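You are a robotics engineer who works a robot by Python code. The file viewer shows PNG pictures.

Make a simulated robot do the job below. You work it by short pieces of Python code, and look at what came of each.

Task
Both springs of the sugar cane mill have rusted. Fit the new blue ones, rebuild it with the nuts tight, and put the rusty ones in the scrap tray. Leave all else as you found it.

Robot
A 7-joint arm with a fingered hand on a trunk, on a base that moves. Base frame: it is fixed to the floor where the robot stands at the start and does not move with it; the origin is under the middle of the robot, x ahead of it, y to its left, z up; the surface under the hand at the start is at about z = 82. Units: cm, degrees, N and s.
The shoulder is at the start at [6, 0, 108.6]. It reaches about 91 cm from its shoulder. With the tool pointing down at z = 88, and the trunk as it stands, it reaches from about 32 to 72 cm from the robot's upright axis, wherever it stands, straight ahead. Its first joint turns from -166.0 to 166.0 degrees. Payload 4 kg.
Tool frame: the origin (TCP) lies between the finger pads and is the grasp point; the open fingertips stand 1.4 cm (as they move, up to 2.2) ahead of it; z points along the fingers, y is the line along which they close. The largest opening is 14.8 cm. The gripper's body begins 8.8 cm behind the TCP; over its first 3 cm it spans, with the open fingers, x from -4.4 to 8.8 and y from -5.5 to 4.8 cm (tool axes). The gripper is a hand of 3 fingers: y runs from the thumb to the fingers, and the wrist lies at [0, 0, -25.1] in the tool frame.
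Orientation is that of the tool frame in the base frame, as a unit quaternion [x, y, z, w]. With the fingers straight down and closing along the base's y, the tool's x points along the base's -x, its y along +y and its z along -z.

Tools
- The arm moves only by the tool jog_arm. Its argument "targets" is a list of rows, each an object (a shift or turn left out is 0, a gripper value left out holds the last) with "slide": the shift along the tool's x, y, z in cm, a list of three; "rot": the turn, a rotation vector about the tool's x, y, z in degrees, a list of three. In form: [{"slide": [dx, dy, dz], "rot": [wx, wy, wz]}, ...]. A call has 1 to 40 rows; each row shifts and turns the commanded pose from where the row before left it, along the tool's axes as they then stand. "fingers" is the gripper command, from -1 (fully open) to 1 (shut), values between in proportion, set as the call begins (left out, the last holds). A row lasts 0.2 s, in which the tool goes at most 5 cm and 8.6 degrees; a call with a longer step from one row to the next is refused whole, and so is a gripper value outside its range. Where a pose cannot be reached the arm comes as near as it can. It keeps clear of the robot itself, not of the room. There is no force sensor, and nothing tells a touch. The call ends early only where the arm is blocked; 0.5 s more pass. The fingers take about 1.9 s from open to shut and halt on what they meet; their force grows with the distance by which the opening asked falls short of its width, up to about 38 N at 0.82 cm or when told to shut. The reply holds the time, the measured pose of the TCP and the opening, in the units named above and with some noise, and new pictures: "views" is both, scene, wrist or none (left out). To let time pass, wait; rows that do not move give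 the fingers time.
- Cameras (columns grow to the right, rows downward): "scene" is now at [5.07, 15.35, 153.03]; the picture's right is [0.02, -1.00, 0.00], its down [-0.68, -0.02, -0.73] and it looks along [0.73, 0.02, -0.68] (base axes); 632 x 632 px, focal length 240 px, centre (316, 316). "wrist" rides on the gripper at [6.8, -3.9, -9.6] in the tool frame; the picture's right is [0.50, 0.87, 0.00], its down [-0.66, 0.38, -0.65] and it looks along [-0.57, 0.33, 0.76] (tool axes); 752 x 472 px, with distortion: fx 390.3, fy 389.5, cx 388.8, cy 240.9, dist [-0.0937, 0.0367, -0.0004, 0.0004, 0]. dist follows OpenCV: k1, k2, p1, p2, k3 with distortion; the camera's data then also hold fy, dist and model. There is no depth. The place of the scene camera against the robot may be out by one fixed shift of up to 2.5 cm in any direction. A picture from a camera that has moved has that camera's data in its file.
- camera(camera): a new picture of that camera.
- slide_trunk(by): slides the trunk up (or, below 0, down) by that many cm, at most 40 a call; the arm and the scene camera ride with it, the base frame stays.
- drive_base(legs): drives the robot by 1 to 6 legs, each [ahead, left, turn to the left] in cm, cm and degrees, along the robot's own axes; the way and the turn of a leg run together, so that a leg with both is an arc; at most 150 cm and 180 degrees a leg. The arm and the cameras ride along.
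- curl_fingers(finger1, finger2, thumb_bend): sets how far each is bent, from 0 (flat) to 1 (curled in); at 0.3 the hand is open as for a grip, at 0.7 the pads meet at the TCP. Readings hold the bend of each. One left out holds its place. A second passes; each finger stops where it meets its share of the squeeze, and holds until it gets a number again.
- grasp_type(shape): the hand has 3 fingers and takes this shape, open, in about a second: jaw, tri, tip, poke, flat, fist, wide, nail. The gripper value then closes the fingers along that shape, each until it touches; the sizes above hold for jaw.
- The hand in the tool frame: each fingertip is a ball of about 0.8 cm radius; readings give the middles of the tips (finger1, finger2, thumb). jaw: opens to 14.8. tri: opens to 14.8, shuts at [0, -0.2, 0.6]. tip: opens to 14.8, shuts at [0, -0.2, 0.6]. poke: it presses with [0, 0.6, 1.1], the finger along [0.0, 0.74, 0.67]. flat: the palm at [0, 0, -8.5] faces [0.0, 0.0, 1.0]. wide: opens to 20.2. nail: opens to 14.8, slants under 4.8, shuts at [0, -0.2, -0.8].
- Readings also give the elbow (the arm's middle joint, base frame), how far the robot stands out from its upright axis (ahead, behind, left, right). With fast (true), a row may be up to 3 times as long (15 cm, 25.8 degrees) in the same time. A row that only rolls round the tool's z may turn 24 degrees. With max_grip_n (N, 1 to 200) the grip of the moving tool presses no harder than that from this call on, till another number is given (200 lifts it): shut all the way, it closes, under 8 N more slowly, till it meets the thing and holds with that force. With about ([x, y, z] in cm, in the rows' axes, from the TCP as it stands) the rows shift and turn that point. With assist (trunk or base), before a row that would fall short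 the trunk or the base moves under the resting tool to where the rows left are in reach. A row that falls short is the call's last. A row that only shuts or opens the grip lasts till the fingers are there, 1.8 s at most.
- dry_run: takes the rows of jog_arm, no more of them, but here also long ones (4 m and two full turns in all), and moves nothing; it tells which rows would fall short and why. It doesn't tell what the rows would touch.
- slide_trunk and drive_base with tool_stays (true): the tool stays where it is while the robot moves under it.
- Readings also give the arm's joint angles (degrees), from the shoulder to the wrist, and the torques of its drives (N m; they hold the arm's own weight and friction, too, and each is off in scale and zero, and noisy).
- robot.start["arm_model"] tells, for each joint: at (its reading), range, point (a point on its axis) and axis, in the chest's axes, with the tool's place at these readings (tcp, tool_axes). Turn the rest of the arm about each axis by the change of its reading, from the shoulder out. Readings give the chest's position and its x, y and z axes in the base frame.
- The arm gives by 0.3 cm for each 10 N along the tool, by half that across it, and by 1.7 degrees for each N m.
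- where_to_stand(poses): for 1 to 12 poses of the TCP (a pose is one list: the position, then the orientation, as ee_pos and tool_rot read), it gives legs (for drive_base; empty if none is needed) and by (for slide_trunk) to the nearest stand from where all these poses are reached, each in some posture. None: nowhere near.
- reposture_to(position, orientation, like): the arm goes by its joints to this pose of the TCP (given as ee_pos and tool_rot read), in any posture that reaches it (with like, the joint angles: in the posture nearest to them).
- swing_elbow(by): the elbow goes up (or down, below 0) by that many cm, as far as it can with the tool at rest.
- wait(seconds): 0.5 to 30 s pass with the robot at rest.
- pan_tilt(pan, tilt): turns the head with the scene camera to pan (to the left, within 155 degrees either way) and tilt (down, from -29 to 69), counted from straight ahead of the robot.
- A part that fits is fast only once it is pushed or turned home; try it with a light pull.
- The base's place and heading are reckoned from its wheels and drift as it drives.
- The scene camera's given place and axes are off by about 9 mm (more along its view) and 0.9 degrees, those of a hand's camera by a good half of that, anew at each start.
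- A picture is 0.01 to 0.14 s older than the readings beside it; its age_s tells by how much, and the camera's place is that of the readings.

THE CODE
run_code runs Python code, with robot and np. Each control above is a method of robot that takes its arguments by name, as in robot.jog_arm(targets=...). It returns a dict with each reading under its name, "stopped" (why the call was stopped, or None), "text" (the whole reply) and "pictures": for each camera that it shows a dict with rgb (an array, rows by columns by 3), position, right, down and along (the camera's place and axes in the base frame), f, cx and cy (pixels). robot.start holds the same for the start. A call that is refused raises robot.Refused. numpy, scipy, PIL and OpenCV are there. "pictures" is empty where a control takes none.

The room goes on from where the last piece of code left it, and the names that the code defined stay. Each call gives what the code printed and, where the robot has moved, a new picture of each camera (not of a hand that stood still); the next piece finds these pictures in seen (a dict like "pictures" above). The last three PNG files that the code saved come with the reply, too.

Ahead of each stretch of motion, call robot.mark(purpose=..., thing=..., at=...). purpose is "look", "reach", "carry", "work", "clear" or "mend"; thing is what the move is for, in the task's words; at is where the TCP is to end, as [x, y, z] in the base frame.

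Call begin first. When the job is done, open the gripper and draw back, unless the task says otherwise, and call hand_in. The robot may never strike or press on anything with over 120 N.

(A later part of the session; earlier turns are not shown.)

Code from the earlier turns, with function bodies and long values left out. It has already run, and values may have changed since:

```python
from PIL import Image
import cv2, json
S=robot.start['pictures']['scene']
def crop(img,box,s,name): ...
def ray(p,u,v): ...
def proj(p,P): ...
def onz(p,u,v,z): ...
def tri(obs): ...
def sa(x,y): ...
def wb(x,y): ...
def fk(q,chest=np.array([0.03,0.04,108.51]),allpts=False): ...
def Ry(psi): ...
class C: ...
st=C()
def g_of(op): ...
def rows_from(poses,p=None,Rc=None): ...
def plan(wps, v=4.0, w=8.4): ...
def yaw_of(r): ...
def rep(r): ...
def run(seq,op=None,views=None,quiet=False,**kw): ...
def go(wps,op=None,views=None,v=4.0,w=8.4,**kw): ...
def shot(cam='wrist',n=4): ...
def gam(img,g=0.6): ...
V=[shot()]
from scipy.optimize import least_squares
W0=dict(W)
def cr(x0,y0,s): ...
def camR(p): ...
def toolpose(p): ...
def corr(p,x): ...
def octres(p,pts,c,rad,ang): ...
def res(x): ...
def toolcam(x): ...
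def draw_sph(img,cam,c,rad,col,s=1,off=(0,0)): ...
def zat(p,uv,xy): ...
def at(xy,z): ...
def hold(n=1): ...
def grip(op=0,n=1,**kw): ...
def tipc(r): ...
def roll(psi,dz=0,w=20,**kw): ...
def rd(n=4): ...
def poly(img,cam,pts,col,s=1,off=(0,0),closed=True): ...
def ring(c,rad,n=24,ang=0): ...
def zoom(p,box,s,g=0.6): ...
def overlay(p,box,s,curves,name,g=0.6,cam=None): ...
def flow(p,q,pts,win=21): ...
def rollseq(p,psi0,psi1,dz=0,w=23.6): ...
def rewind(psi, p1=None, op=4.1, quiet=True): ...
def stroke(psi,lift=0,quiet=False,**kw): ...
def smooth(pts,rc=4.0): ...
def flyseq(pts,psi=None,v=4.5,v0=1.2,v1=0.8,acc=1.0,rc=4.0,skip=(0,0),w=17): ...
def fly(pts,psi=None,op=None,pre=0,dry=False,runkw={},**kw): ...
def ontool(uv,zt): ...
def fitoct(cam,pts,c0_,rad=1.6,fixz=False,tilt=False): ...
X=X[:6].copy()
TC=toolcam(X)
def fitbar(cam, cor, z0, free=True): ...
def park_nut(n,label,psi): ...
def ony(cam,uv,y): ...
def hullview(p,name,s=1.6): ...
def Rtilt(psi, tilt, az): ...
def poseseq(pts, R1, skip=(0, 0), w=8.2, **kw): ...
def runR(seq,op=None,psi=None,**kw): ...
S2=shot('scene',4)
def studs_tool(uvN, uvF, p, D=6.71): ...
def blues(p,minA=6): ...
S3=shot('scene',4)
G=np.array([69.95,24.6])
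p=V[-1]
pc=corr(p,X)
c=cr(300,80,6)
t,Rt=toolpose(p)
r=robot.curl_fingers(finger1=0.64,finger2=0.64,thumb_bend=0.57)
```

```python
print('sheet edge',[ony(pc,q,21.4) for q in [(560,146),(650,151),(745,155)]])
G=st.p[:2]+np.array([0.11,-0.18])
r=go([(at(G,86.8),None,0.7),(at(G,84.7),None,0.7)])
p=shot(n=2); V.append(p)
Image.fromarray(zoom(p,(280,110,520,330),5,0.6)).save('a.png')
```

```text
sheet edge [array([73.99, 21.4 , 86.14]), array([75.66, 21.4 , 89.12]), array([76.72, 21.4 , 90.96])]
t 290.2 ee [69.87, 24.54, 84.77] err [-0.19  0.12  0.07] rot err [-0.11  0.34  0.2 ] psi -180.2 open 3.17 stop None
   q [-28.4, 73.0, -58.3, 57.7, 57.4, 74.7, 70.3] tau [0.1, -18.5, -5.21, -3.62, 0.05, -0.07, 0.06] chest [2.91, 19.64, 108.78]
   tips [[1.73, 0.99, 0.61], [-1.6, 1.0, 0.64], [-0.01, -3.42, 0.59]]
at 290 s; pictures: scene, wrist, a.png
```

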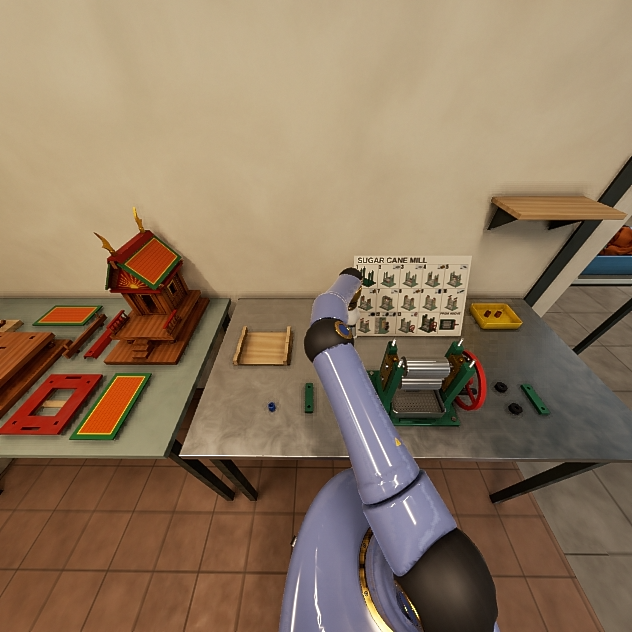

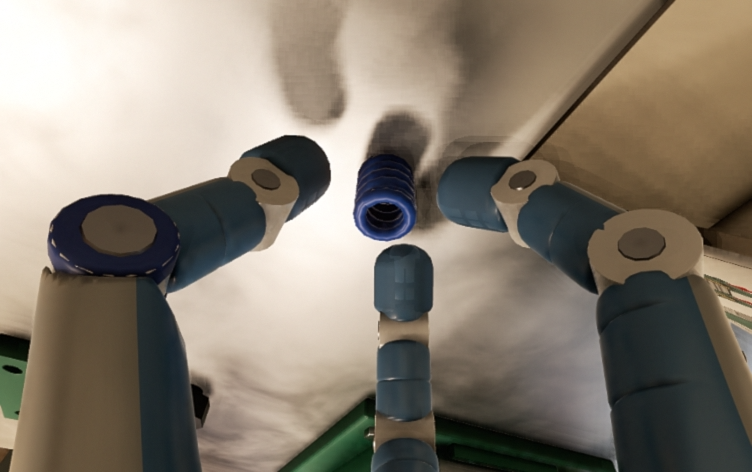

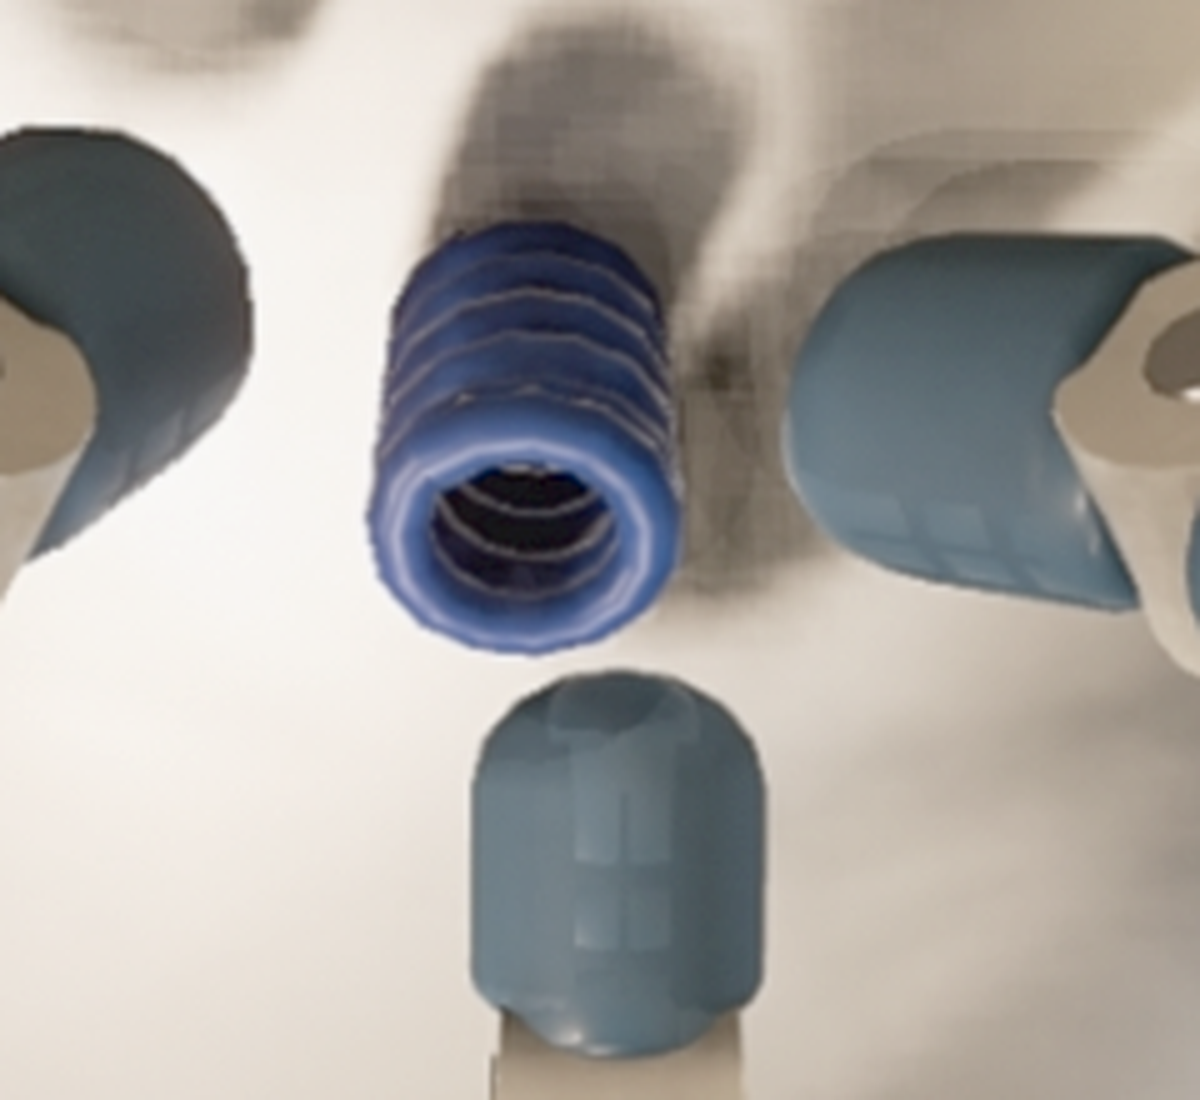

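```python
r=robot.curl_fingers(finger1=0.72,finger2=0.72,thumb_bend=0.72); st.last=r; print(r['fingertips'],r['bend'],r['opening'])
r=robot.wait(seconds=0.5); st.last=r; print(r['fingertips'],r['bend'],r['opening'])
p=shot(n=2); V.append(p)
Image.fromarray(zoom(p,(280,110,520,330),5,0.6)).save('a.png')
```

```text
[[1.11, 0.59, 0.63], [-1.0, 0.62, 0.6], [0.04, -2.33, 0.75]] [0.67, 0.68, 0.64] 1.6
[[1.05, 0.55, 0.54], [-0.95, 0.55, 0.64], [-0.02, -2.21, 0.95]] [0.68, 0.69, 0.66] 1.47
at 292 s; pictures: scene, wrist, a.png
```

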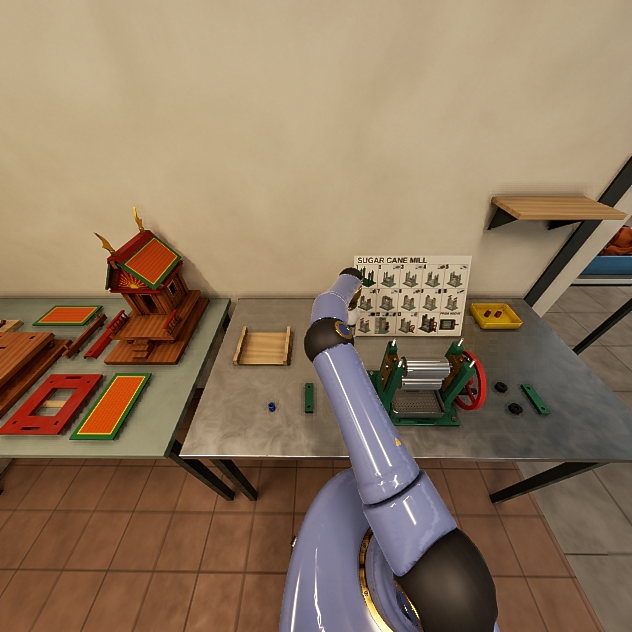

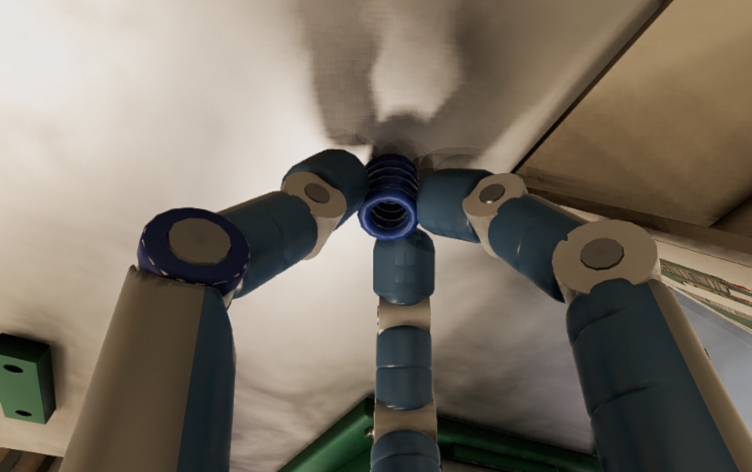

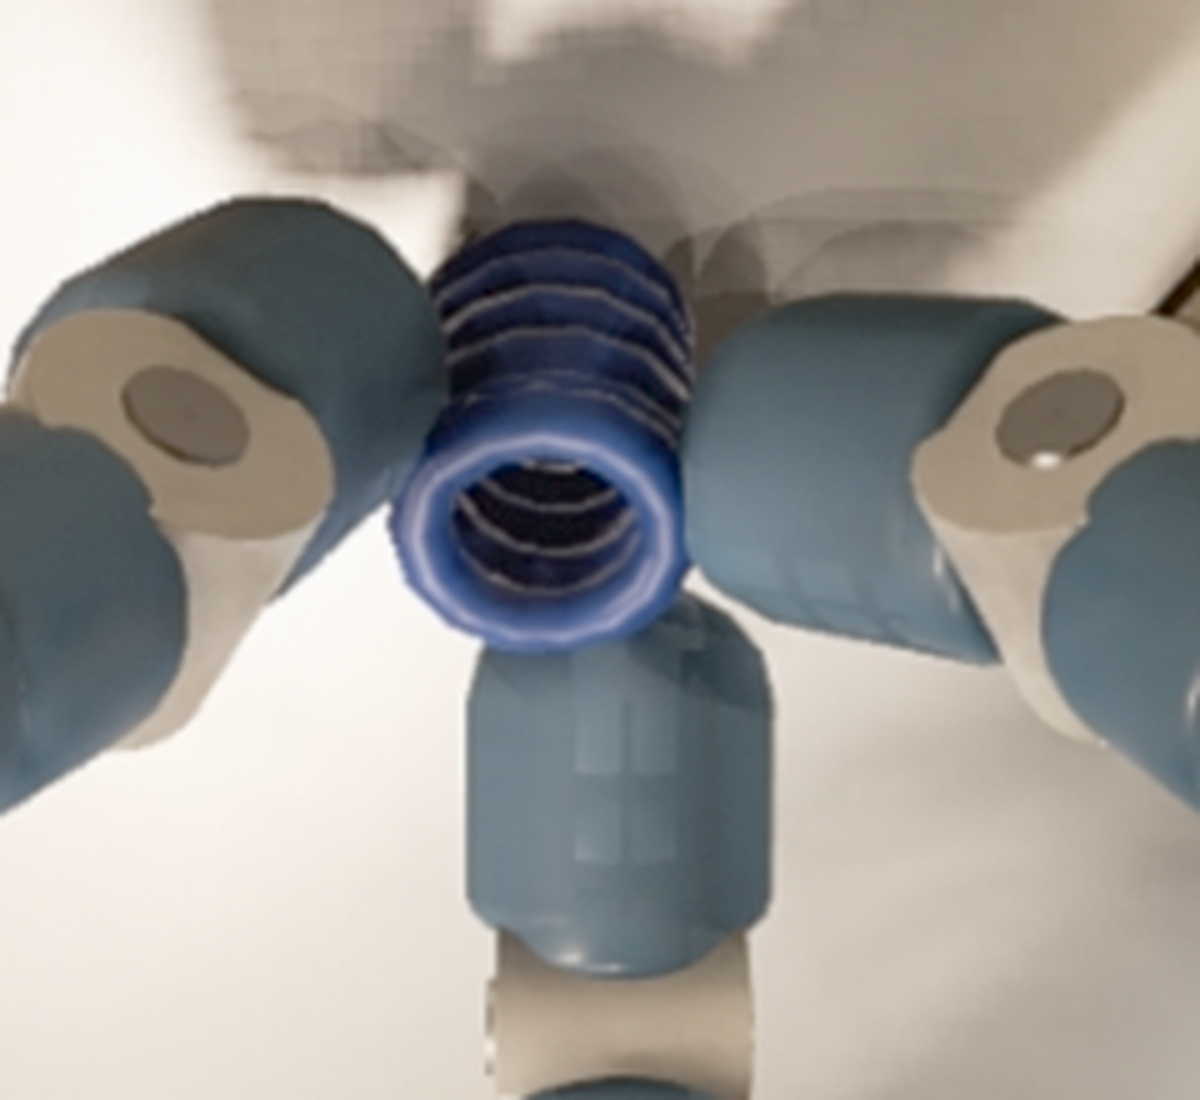

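```python
r=run(hold(2),op=0,max_grip_n=7); print(r['bend'])
p=shot(n=2); V.append(p)
Image.fromarray(zoom(p,(280,110,520,330),5,0.6)).save('a.png')
```

```text
t 292.6 ee [69.79, 24.51, 84.79] err [-0.27  0.09  0.09] rot err [-0.11  0.34  0.09] psi -180.2 open 0.82 stop None
   q [-28.4, 73.0, -58.3, 57.7, 57.4, 74.6, 70.3] tau [-0.1, -18.82, -5.26, -3.58, 0.04, -0.01, 0.06] chest [2.91, 19.64, 108.78]
   tips [[1.01, 0.79, 0.63], [-0.9, 0.69, 0.62], [-0.03, -1.81, 0.76]]
[0.68, 0.68, 0.66]
at 293 s; pictures: scene, wrist, a.png
```

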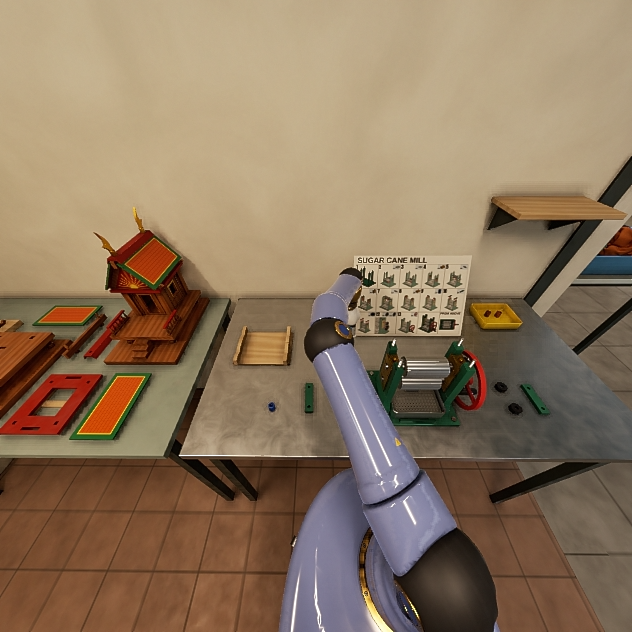

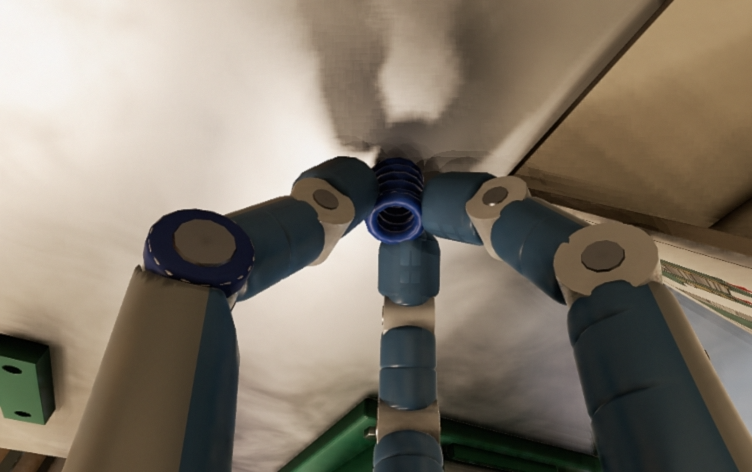

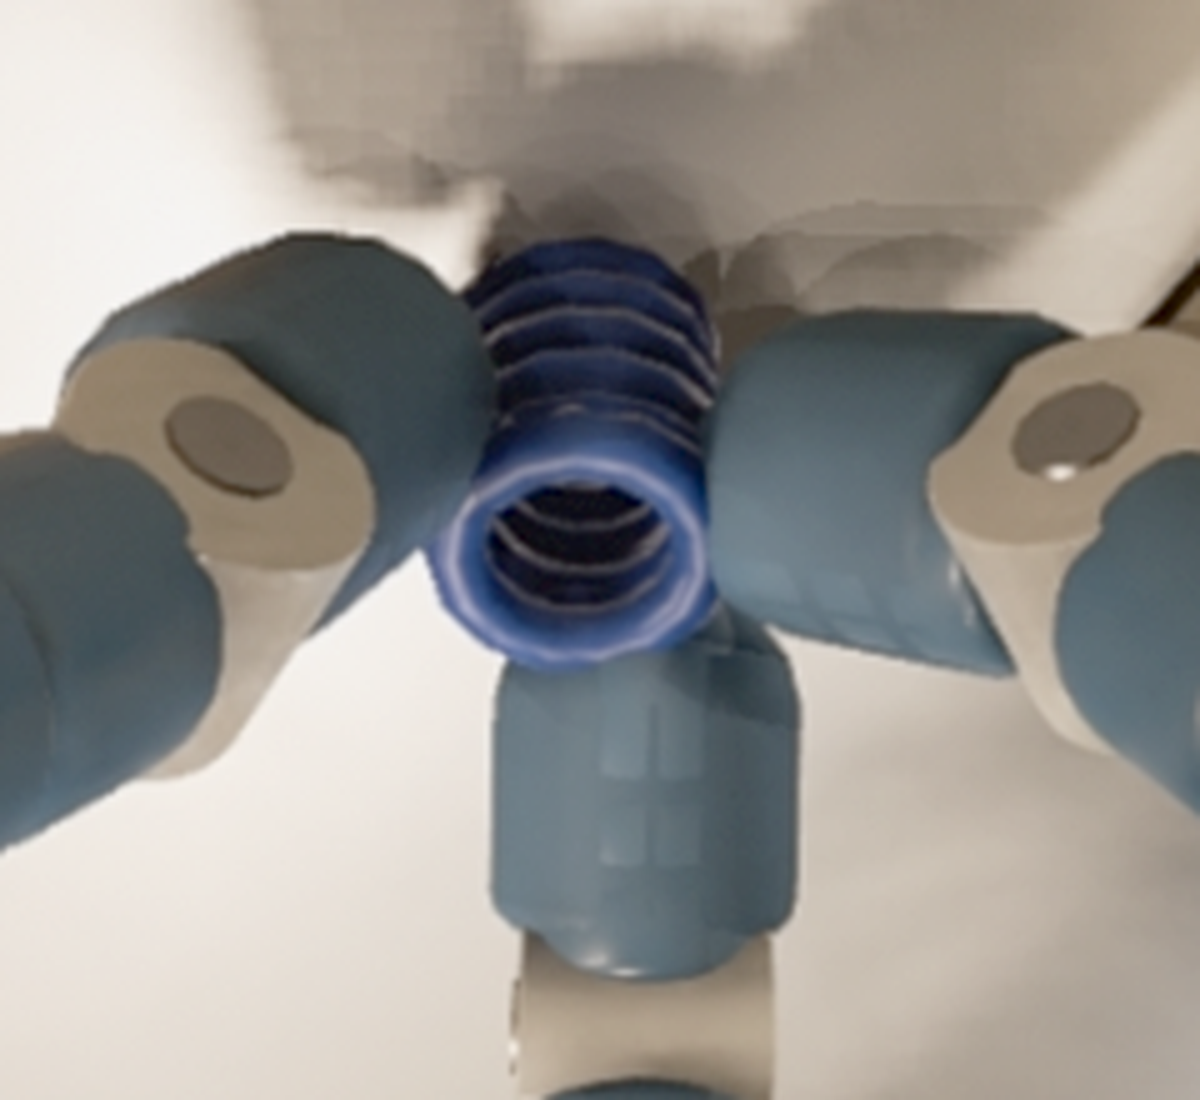

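```python
robot.mark(purpose='carry',thing='far blue spring',at=[46.7,-2.2,103.5])
G=np.array([46.75,-2.2])
r=fly([at(st.p,92),[60,20,113],at(G,114.5),at(G,109.5)],-180.5,v0=0.6,v1=1.0); print(r['elbow'])
p=shot(); V.append(p)
Image.fromarray(zoom(p,(260,40,560,300),4,0.6)).save('a.png')
```

```text
t 296.4 ee [46.81, -2.13, 109.68] err [0.06 0.07 0.18] rot err [-0.23  0.23 -0.19] psi -180.5 open 0.81 stop None
   q [-24.7, 33.1, -78.9, 92.5, 32.5, 81.8, 33.3] tau [-0.39, -10.05, -4.64, -5.37, -0.05, -0.06, 0.06] chest [2.91, 19.62, 108.76]
   tips [[0.93, 0.86, 0.56], [-0.82, 0.69, 0.56], [-0.01, -1.98, 0.8]]
[27.84, 24.25, 136.56]
at 296 s; pictures: scene, wrist, a.png
```

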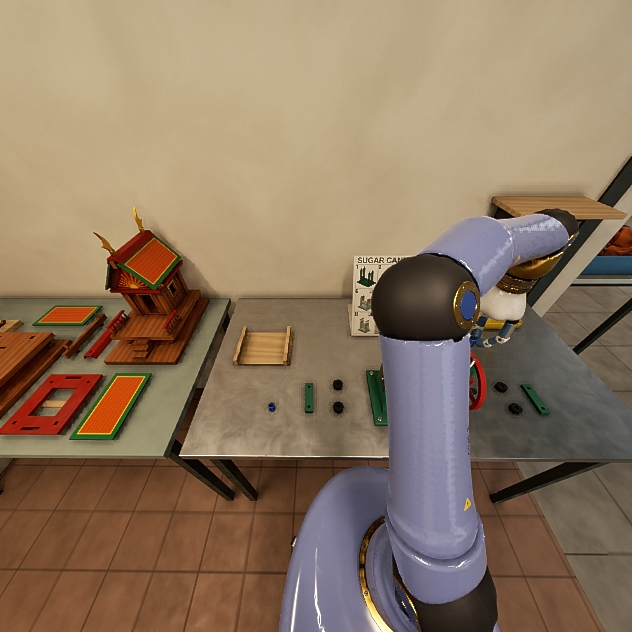

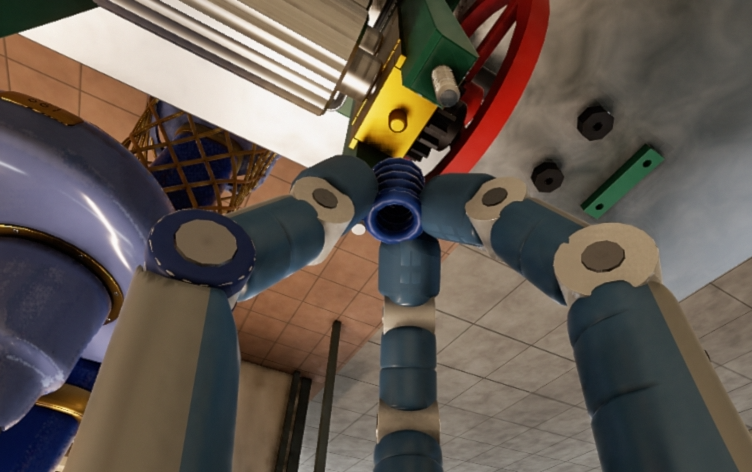

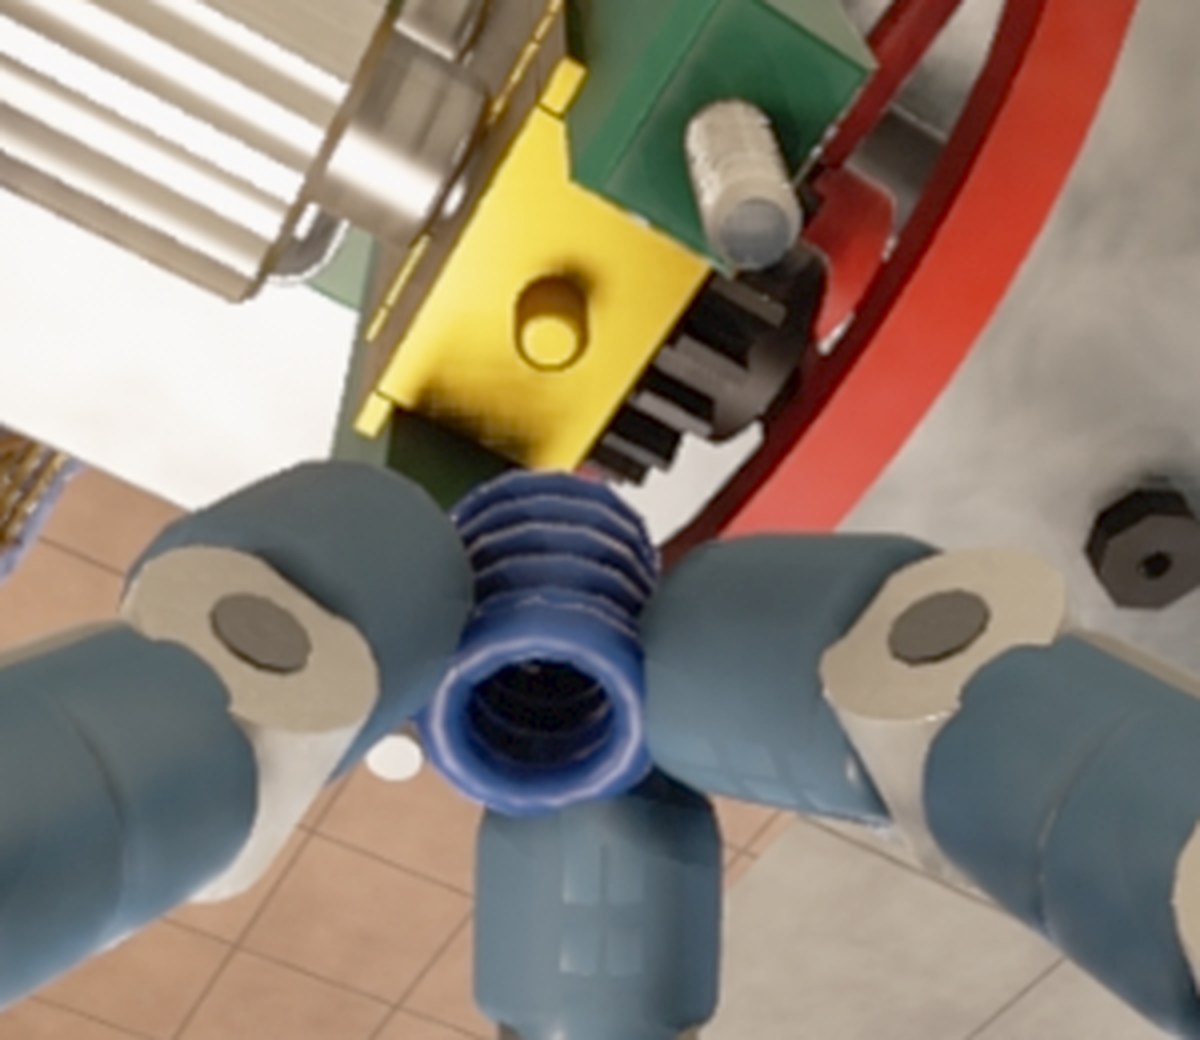

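```python
def torus_pts(cn,ax,Rr=0.77,rr=0.2,n=48,m=12):
    ax=np.array(ax,float); ax/=np.linalg.norm(ax); a=np.cross(ax,[1,0,0.01]); a/=np.linalg.norm(a); b=np.cross(ax,a)
    t=np.linspace(0,2*np.pi,n,endpoint=False)[:,None,None]; u=np.linspace(0,2*np.pi,m,endpoint=False)[None,:,None]
    return (np.array(cn)+(Rr+rr*np.cos(u))*(a*np.cos(t)+b*np.sin(t))+rr*np.sin(u)*ax).reshape(-1,3)
def spring_in_tool(ring_uv,apex_v,mid_u,ztop,Ls):
    top=ontool(ring_uv,ztop)
    def f(x):
        bot=np.array([x[0],x[1],ztop+Ls]); uv=proj(TC,torus_pts(bot,bot-top))
        return [uv[:,1].min()-apex_v,(uv[:,0].min()+uv[:,0].max())/2-mid_u]
    s=least_squares(f,top[:2],diff_step=1e-3,x_scale=1)
    return top,np.array([*s.x,ztop+Ls])
# reference: the spring standing on the table, known to be upright
cR=cr(280,110,5)
for zt in (0.1,0.2,0.3):
  for Ls in (2.0,2.2,2.4):
    t_,b_=spring_in_tool(cR(525,524),cR(530,222)[1],cR(530,300)[0],zt,Ls); print(zt,Ls,t_,b_-t_)
p=V[-1]; c=cr(260,40,4)
o=studs_tool(c(394,756),c(753,233),p); print(o)
pc=corr(p,X); t,Rt=toolpose(p)
print('pin',zat(pc,c(550,340),(t+o[2])[:2])-t)
```

```text
0.1 2.0 [ 0.18 -0.85  0.1 ] [-0.05  0.04  2.  ]
0.1 2.2 [ 0.18 -0.85  0.1 ] [-0.16  0.1   2.2 ]
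0.1 2.4 [ 0.18 -0.85  0.1 ] [-0.27  0.16  2.4 ]
0.2 2.0 [ 0.11 -0.82  0.2 ] [-0.03  0.03  2.  ]
0.2 2.2 [ 0.11 -0.82  0.2 ] [-0.14  0.09  2.2 ]
0.2 2.4 [ 0.11 -0.82  0.2 ] [-0.24  0.15  2.4 ]
0.3 2.0 [ 0.05 -0.78  0.3 ] [-0.    0.01  2.  ]
0.3 2.2 [ 0.05 -0.78  0.3 ] [-0.12  0.08  2.2 ]
0.3 2.4 [ 0.05 -0.78  0.3 ] [-0.22  0.14  2.4 ]
(array([-3.63,  0.11, -3.91]), array([ 3.08,  0.03, -3.91]), array([-0.27,  0.07, -3.91]), np.float64(-0.6303045665661068))
pin [-0.25  0.04 -8.1 ]
at 296 s; pictures: none, as the robot has not moved
```

```python
t_,b_=spring_in_tool(c(536,708),c(553,471)[1],c(555,540)[0],0.25,2.0); print(t_,b_)
bb=Rt@b_; pin=np.array([-0.26,0.05,-8.1]); print('bottom',bb)
G=st.p[:2]+pin[:2]-bb[:2]; PINZ=st.p[2]+pin[2]; print(G,PINZ)
r=go([(at(G,107.5),None,1.0),(at(G,PINZ+2.45+1.4),None,0.8)])
p=shot(); V.append(p)
Image.fromarray(zoom(p,(300,60,540,360),4,0.6)).save('a.png')
```

```text
[ 0.14 -0.52  0.25] [ 0.17 -0.33  2.25]
bottom [ 0.16  0.32 -2.25]
[46.33 -2.47] 101.4
t 298.1 ee [46.19, -2.34, 105.51] err [-0.14  0.13  0.26] rot err [-0.34  0.23 -0.19] psi -180.5 open 0.78 stop None
   q [-24.0, 34.5, -76.5, 98.5, 34.3, 75.2, 31.1] tau [-0.34, -10.07, -4.49, -5.04, 0.06, -0.08, 0.01] chest [2.91, 19.63, 108.76]
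   tips [[0.93, 0.86, 0.56], [-0.82, 0.69, 0.56], [-0.01, -1.98, 0.8]]
at 298 s; pictures: scene, wrist, a.png
```

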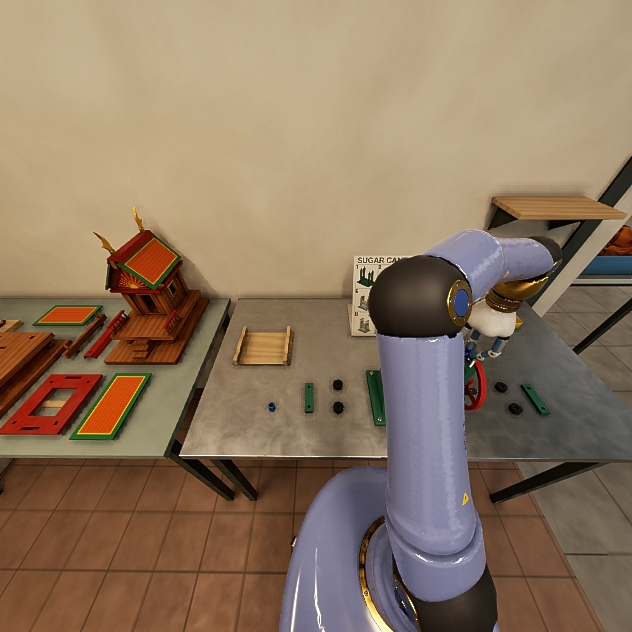

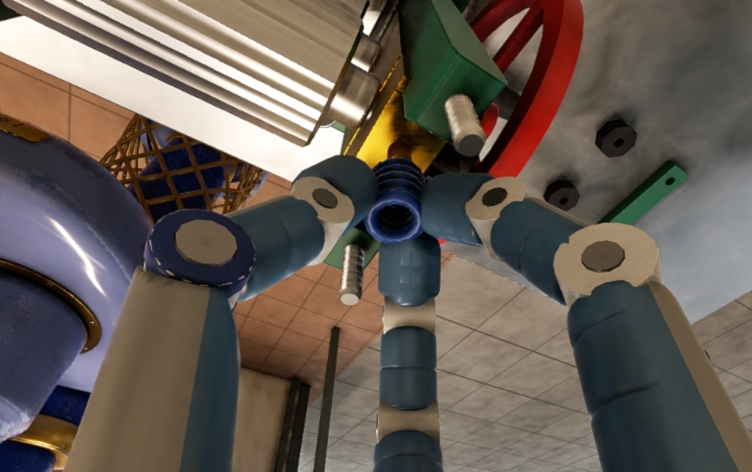

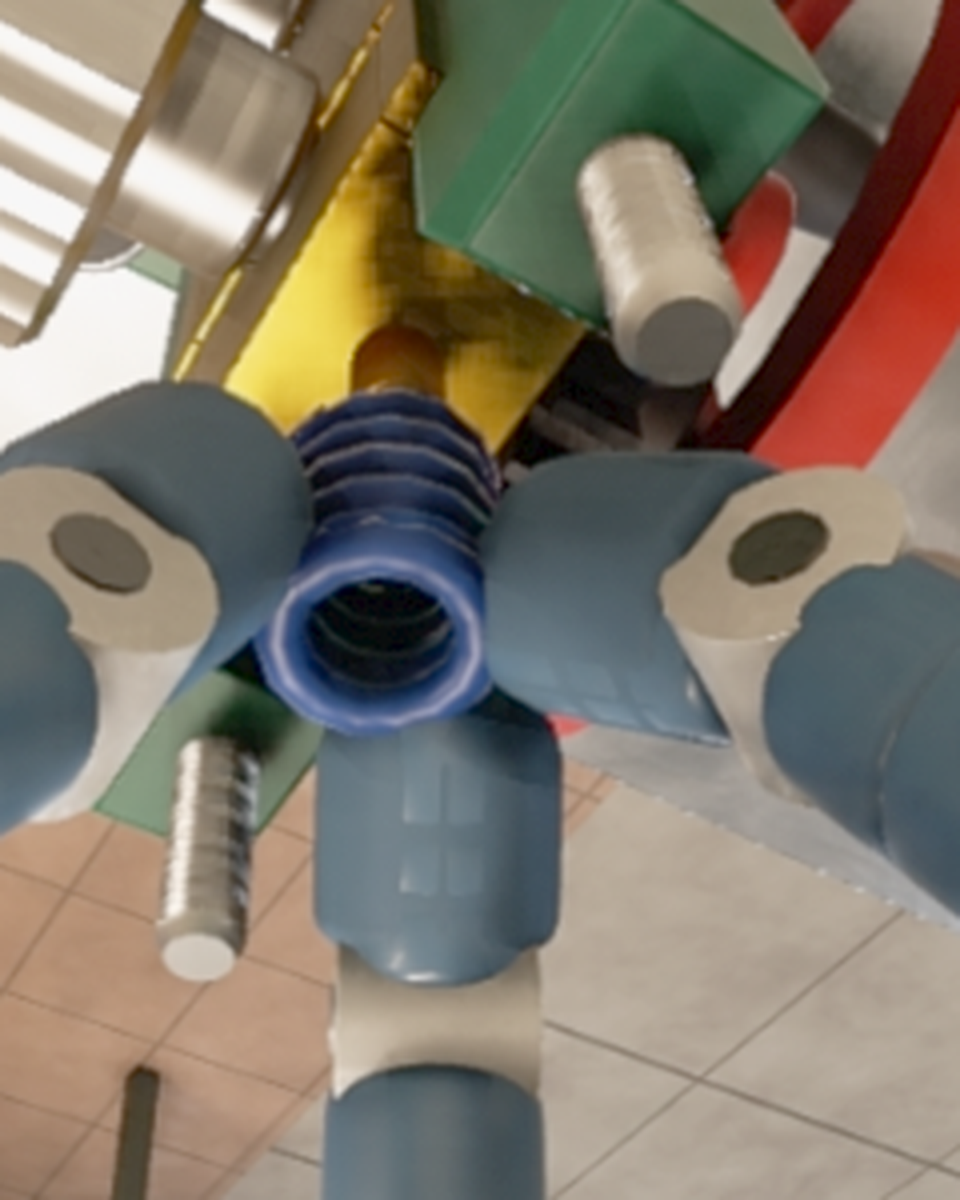

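```python
p=V[-1]; c=cr(300,60,4); t,Rt=toolpose(p)
o=studs_tool(c(198,957),c(683,341),p); print(o)
t_,b_=spring_in_tool(c(376,628),c(393,391)[1],c(395,460)[0],0.25,2.0); bb=Rt@b_
print('spring bottom',bb,'residual',o[2][:2]-bb[:2])
# reference from the rusty spring, seated
pr=[q for q in V if abs(q['read']['time_s']-268.8)<.05][0]
print(studs_tool((324.5,349),(460,186),pr), ontool((379.5,216.5),0.15))
```

```text
(array([-3.19,  0.36,  0.51]), array([3.52, 0.28, 0.51]), array([0.17, 0.32, 0.51]), np.float64(-0.6887924663182301))
spring bottom [ 0.16  0.32 -2.25] residual [0.01 0.  ]
(array([-3.34,  0.93,  2.61]), array([3.37, 0.87, 2.61]), array([0.02, 0.9 , 2.61]), np.float64(-0.551790556313375)) [-0.   -0.93  0.15]
at 298 s; pictures: none, as the robot has not moved
```

```python
tau0=np.array(st.last['joint torques'])
r=go([(st.p+[0,0,-1.95],None,0.35)])
print(np.array(r['joint torques'])-tau0)
p=shot(n=2); V.append(p)
Image.fromarray(np.hstack([zoom(q,(300,90,520,370),3.5,0.6) for q in (p,pr)])).save('a.png')
```

```text
t 299.6 ee [46.33, -2.51, 103.56] err [-0.   -0.04  0.26] rot err [-0.34  0.12 -0.19] psi -180.5 open 0.81 stop None
   q [-23.5, 36.1, -75.7, 100.6, 36.3, 72.9, 29.5] tau [0.26, -9.94, -4.12, -4.67, -0.06, 0.26, 0.04] chest [2.9, 19.63, 108.77]
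   tips [[0.93, 0.86, 0.56], [-0.82, 0.69, 0.56], [-0.01, -1.98, 0.8]]
[ 0.6   0.13  0.37  0.37 -0.12  0.34  0.03]
at 300 s; pictures: scene, wrist, a.png
```

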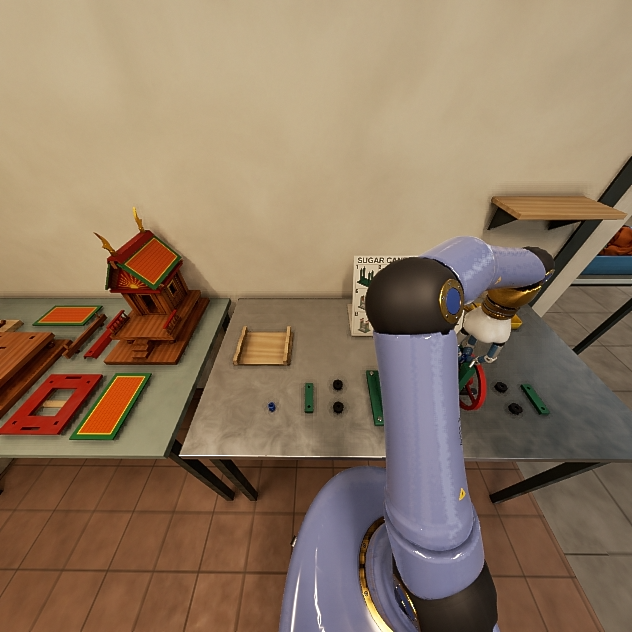

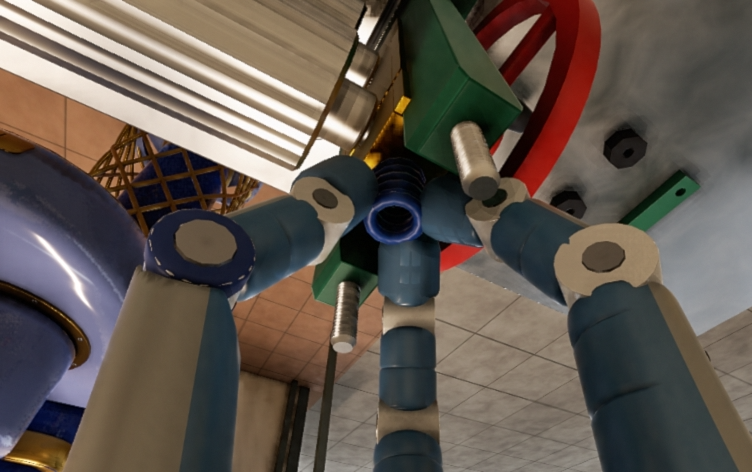

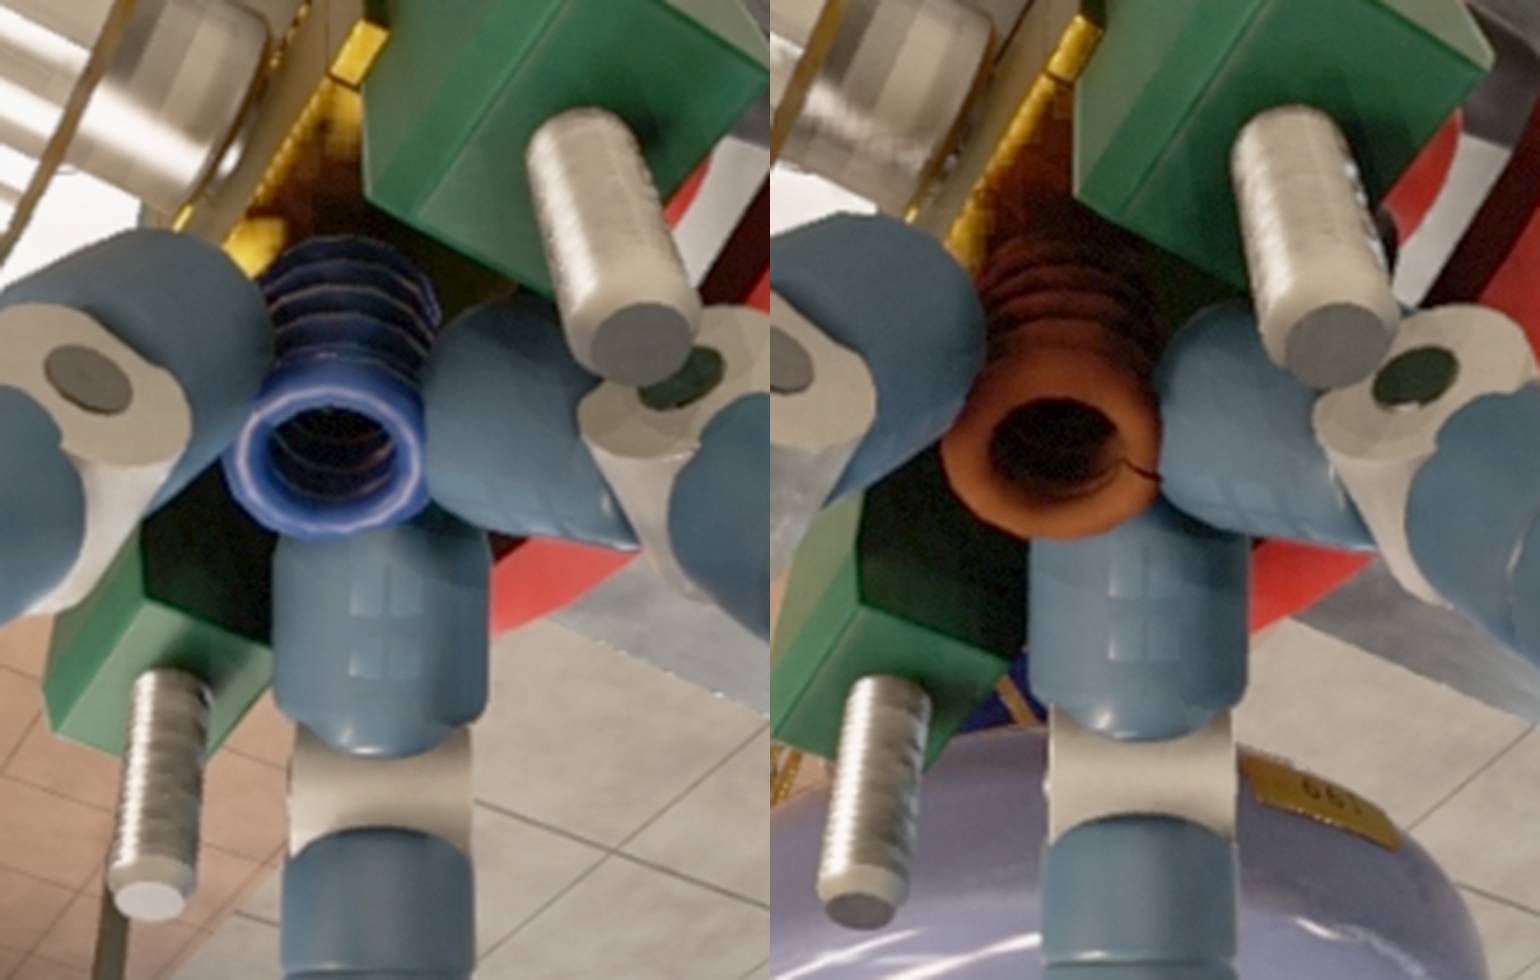

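```python
robot.mark(purpose='clear',thing='far blue spring',at=list(at(st.p,109)))
q=st.p.copy()
seq=[(q+[0,-0.15,0],st.psi),(q+[0,-0.3,0],st.psi),(q+[0,-0.4,0],st.psi),(q+[0,-0.4,0.1],st.psi)]+[(q+[0,-0.4,z],st.psi) for z in (0.6,1.4,2.5,4,5.5)]
r=run(seq,op=3.7,max_grip_n=12)
p=shot(n=2); V.append(p)
Image.fromarray(zoom(p,(300,40,520,280),4.5,0.6)).save('a.png')
```

```text
t 301.8 ee [46.29, -2.77, 108.96] err [-0.04  0.1   0.16] rot err [-0.34  0.12 -0.07] psi -180.5 open 3.75 stop None
   q [-23.7, 33.0, -78.1, 93.7, 32.4, 80.3, 32.4] tau [0.49, -9.25, -4.11, -5.42, 0.09, 0.07, -0.02] chest [2.91, 19.63, 108.77]
   tips [[2.33, 1.39, 0.56], [-2.23, 1.26, 0.57], [0.01, -2.72, 0.57]]
at 302 s; pictures: scene, wrist, a.png
```

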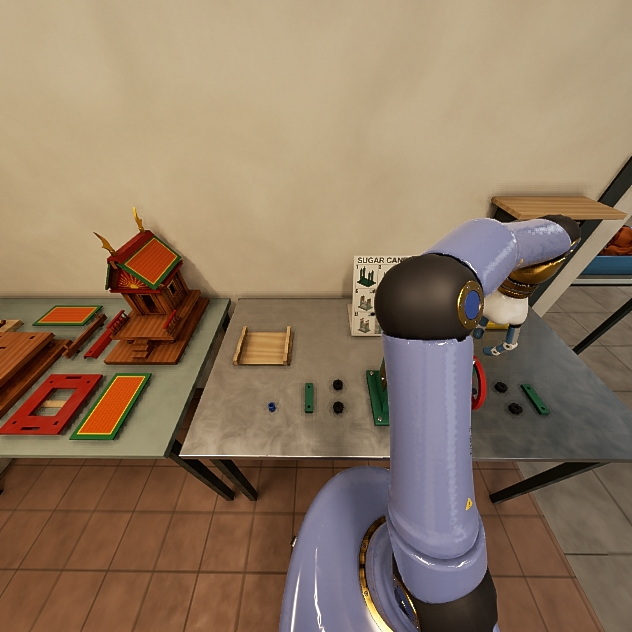

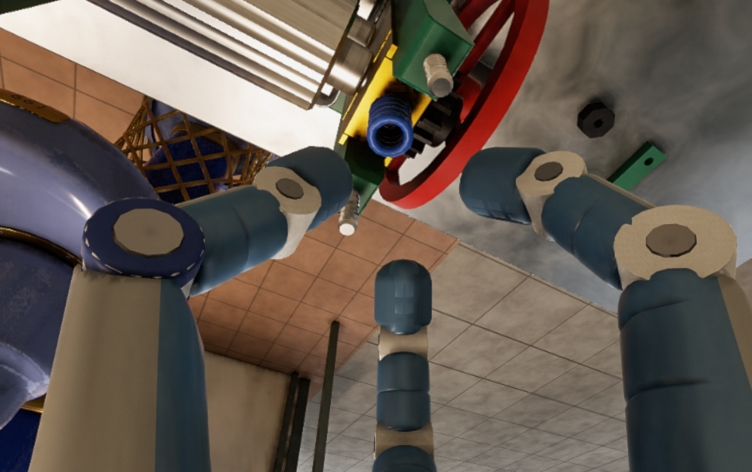

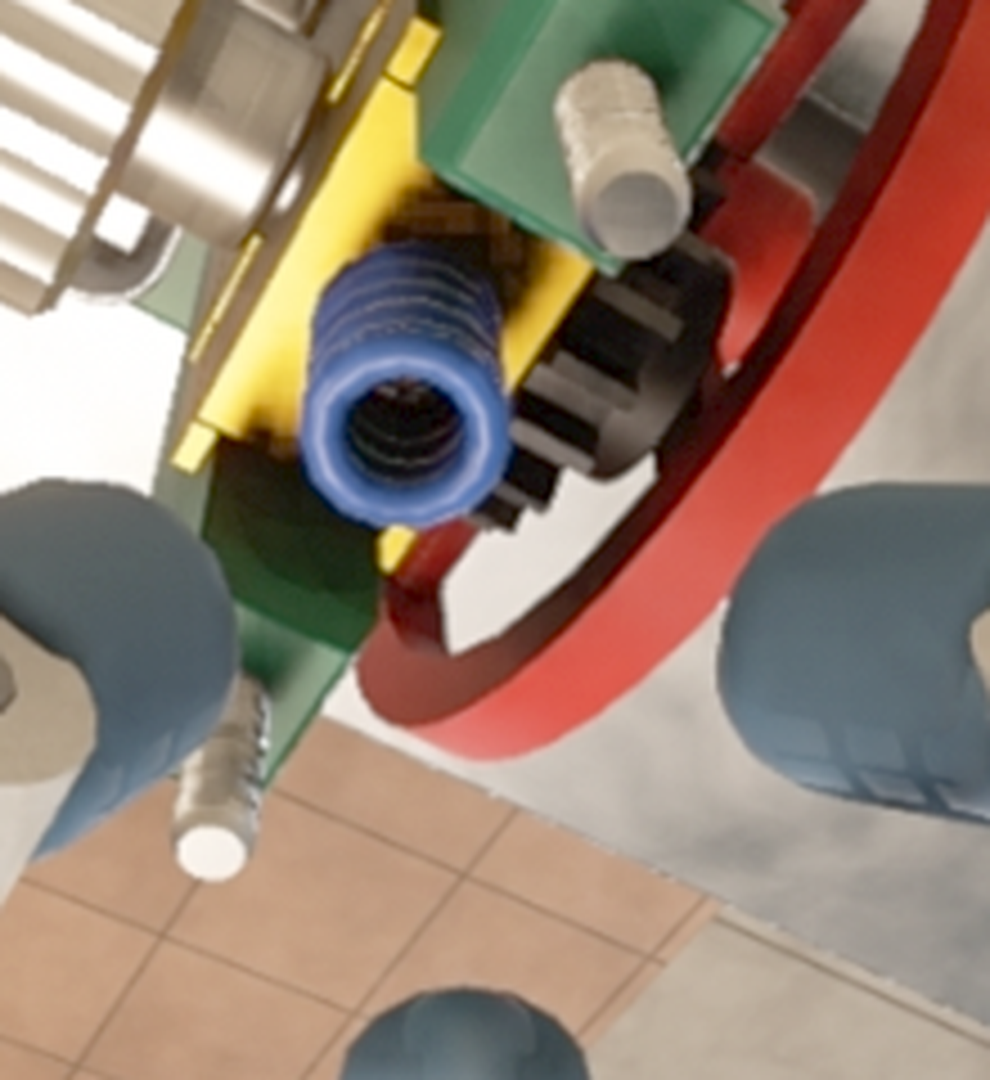

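```python
p=V[-1]; c=cr(300,40,4.5); t,Rt=toolpose(p); pc=corr(p,X)
o=studs_tool(c(211,853),c(636,214),p); print(o, 'ring',zat(pc,c(407,428),(t+o[2])[:2])-t-o[2])
MID={'R':st.p+o[2]}; YAW={'R':o[3]}; print(MID)
print(blues(shot('scene',3)))
G=np.array([43.1,47.75])
robot.mark(purpose='reach',thing='near blue spring',at=[43.1,47.75,84.7])
r=fly([at(st.p,113),at([44,30],112),at(G,100),at(G,88.2)],-180.3,v1=1.0,runkw=dict(max_grip_n=7)); print(r['elbow'])
p=shot(); V.append(p)
Image.fromarray(zoom(p,(300,80,480,260),6,0.6)).save('a.png')
```

```text
(array([-3.23,  0.77, -3.07]), array([ 3.48,  0.68, -3.07]), array([ 0.12,  0.72, -3.07]), np.float64(-0.7314576068260775)) ring [ 0.05 -0.08 -2.6 ]
{'R': array([ 46.46,  -2.15, 105.73])}
[[42.4, 49.2]]
t 305.9 ee [43.01, 47.75, 88.44] err [-0.09  0.    0.24] rot err [-0.34  0.12 -0.27] psi -180.3 open 3.75 stop None
   q [-91.2, 64.6, -77.9, 108.1, 68.0, 71.9, 80.1] tau [-0.19, -13.52, -7.24, -2.28, 0.05, -0.07, -0.04] chest [2.9, 19.61, 108.57]
   tips [[2.33, 1.39, 0.56], [-2.23, 1.26, 0.57], [0.01, -2.72, 0.57]]
[11.8, 50.46, 122.51]
at 306 s; pictures: scene, wrist, a.png
```

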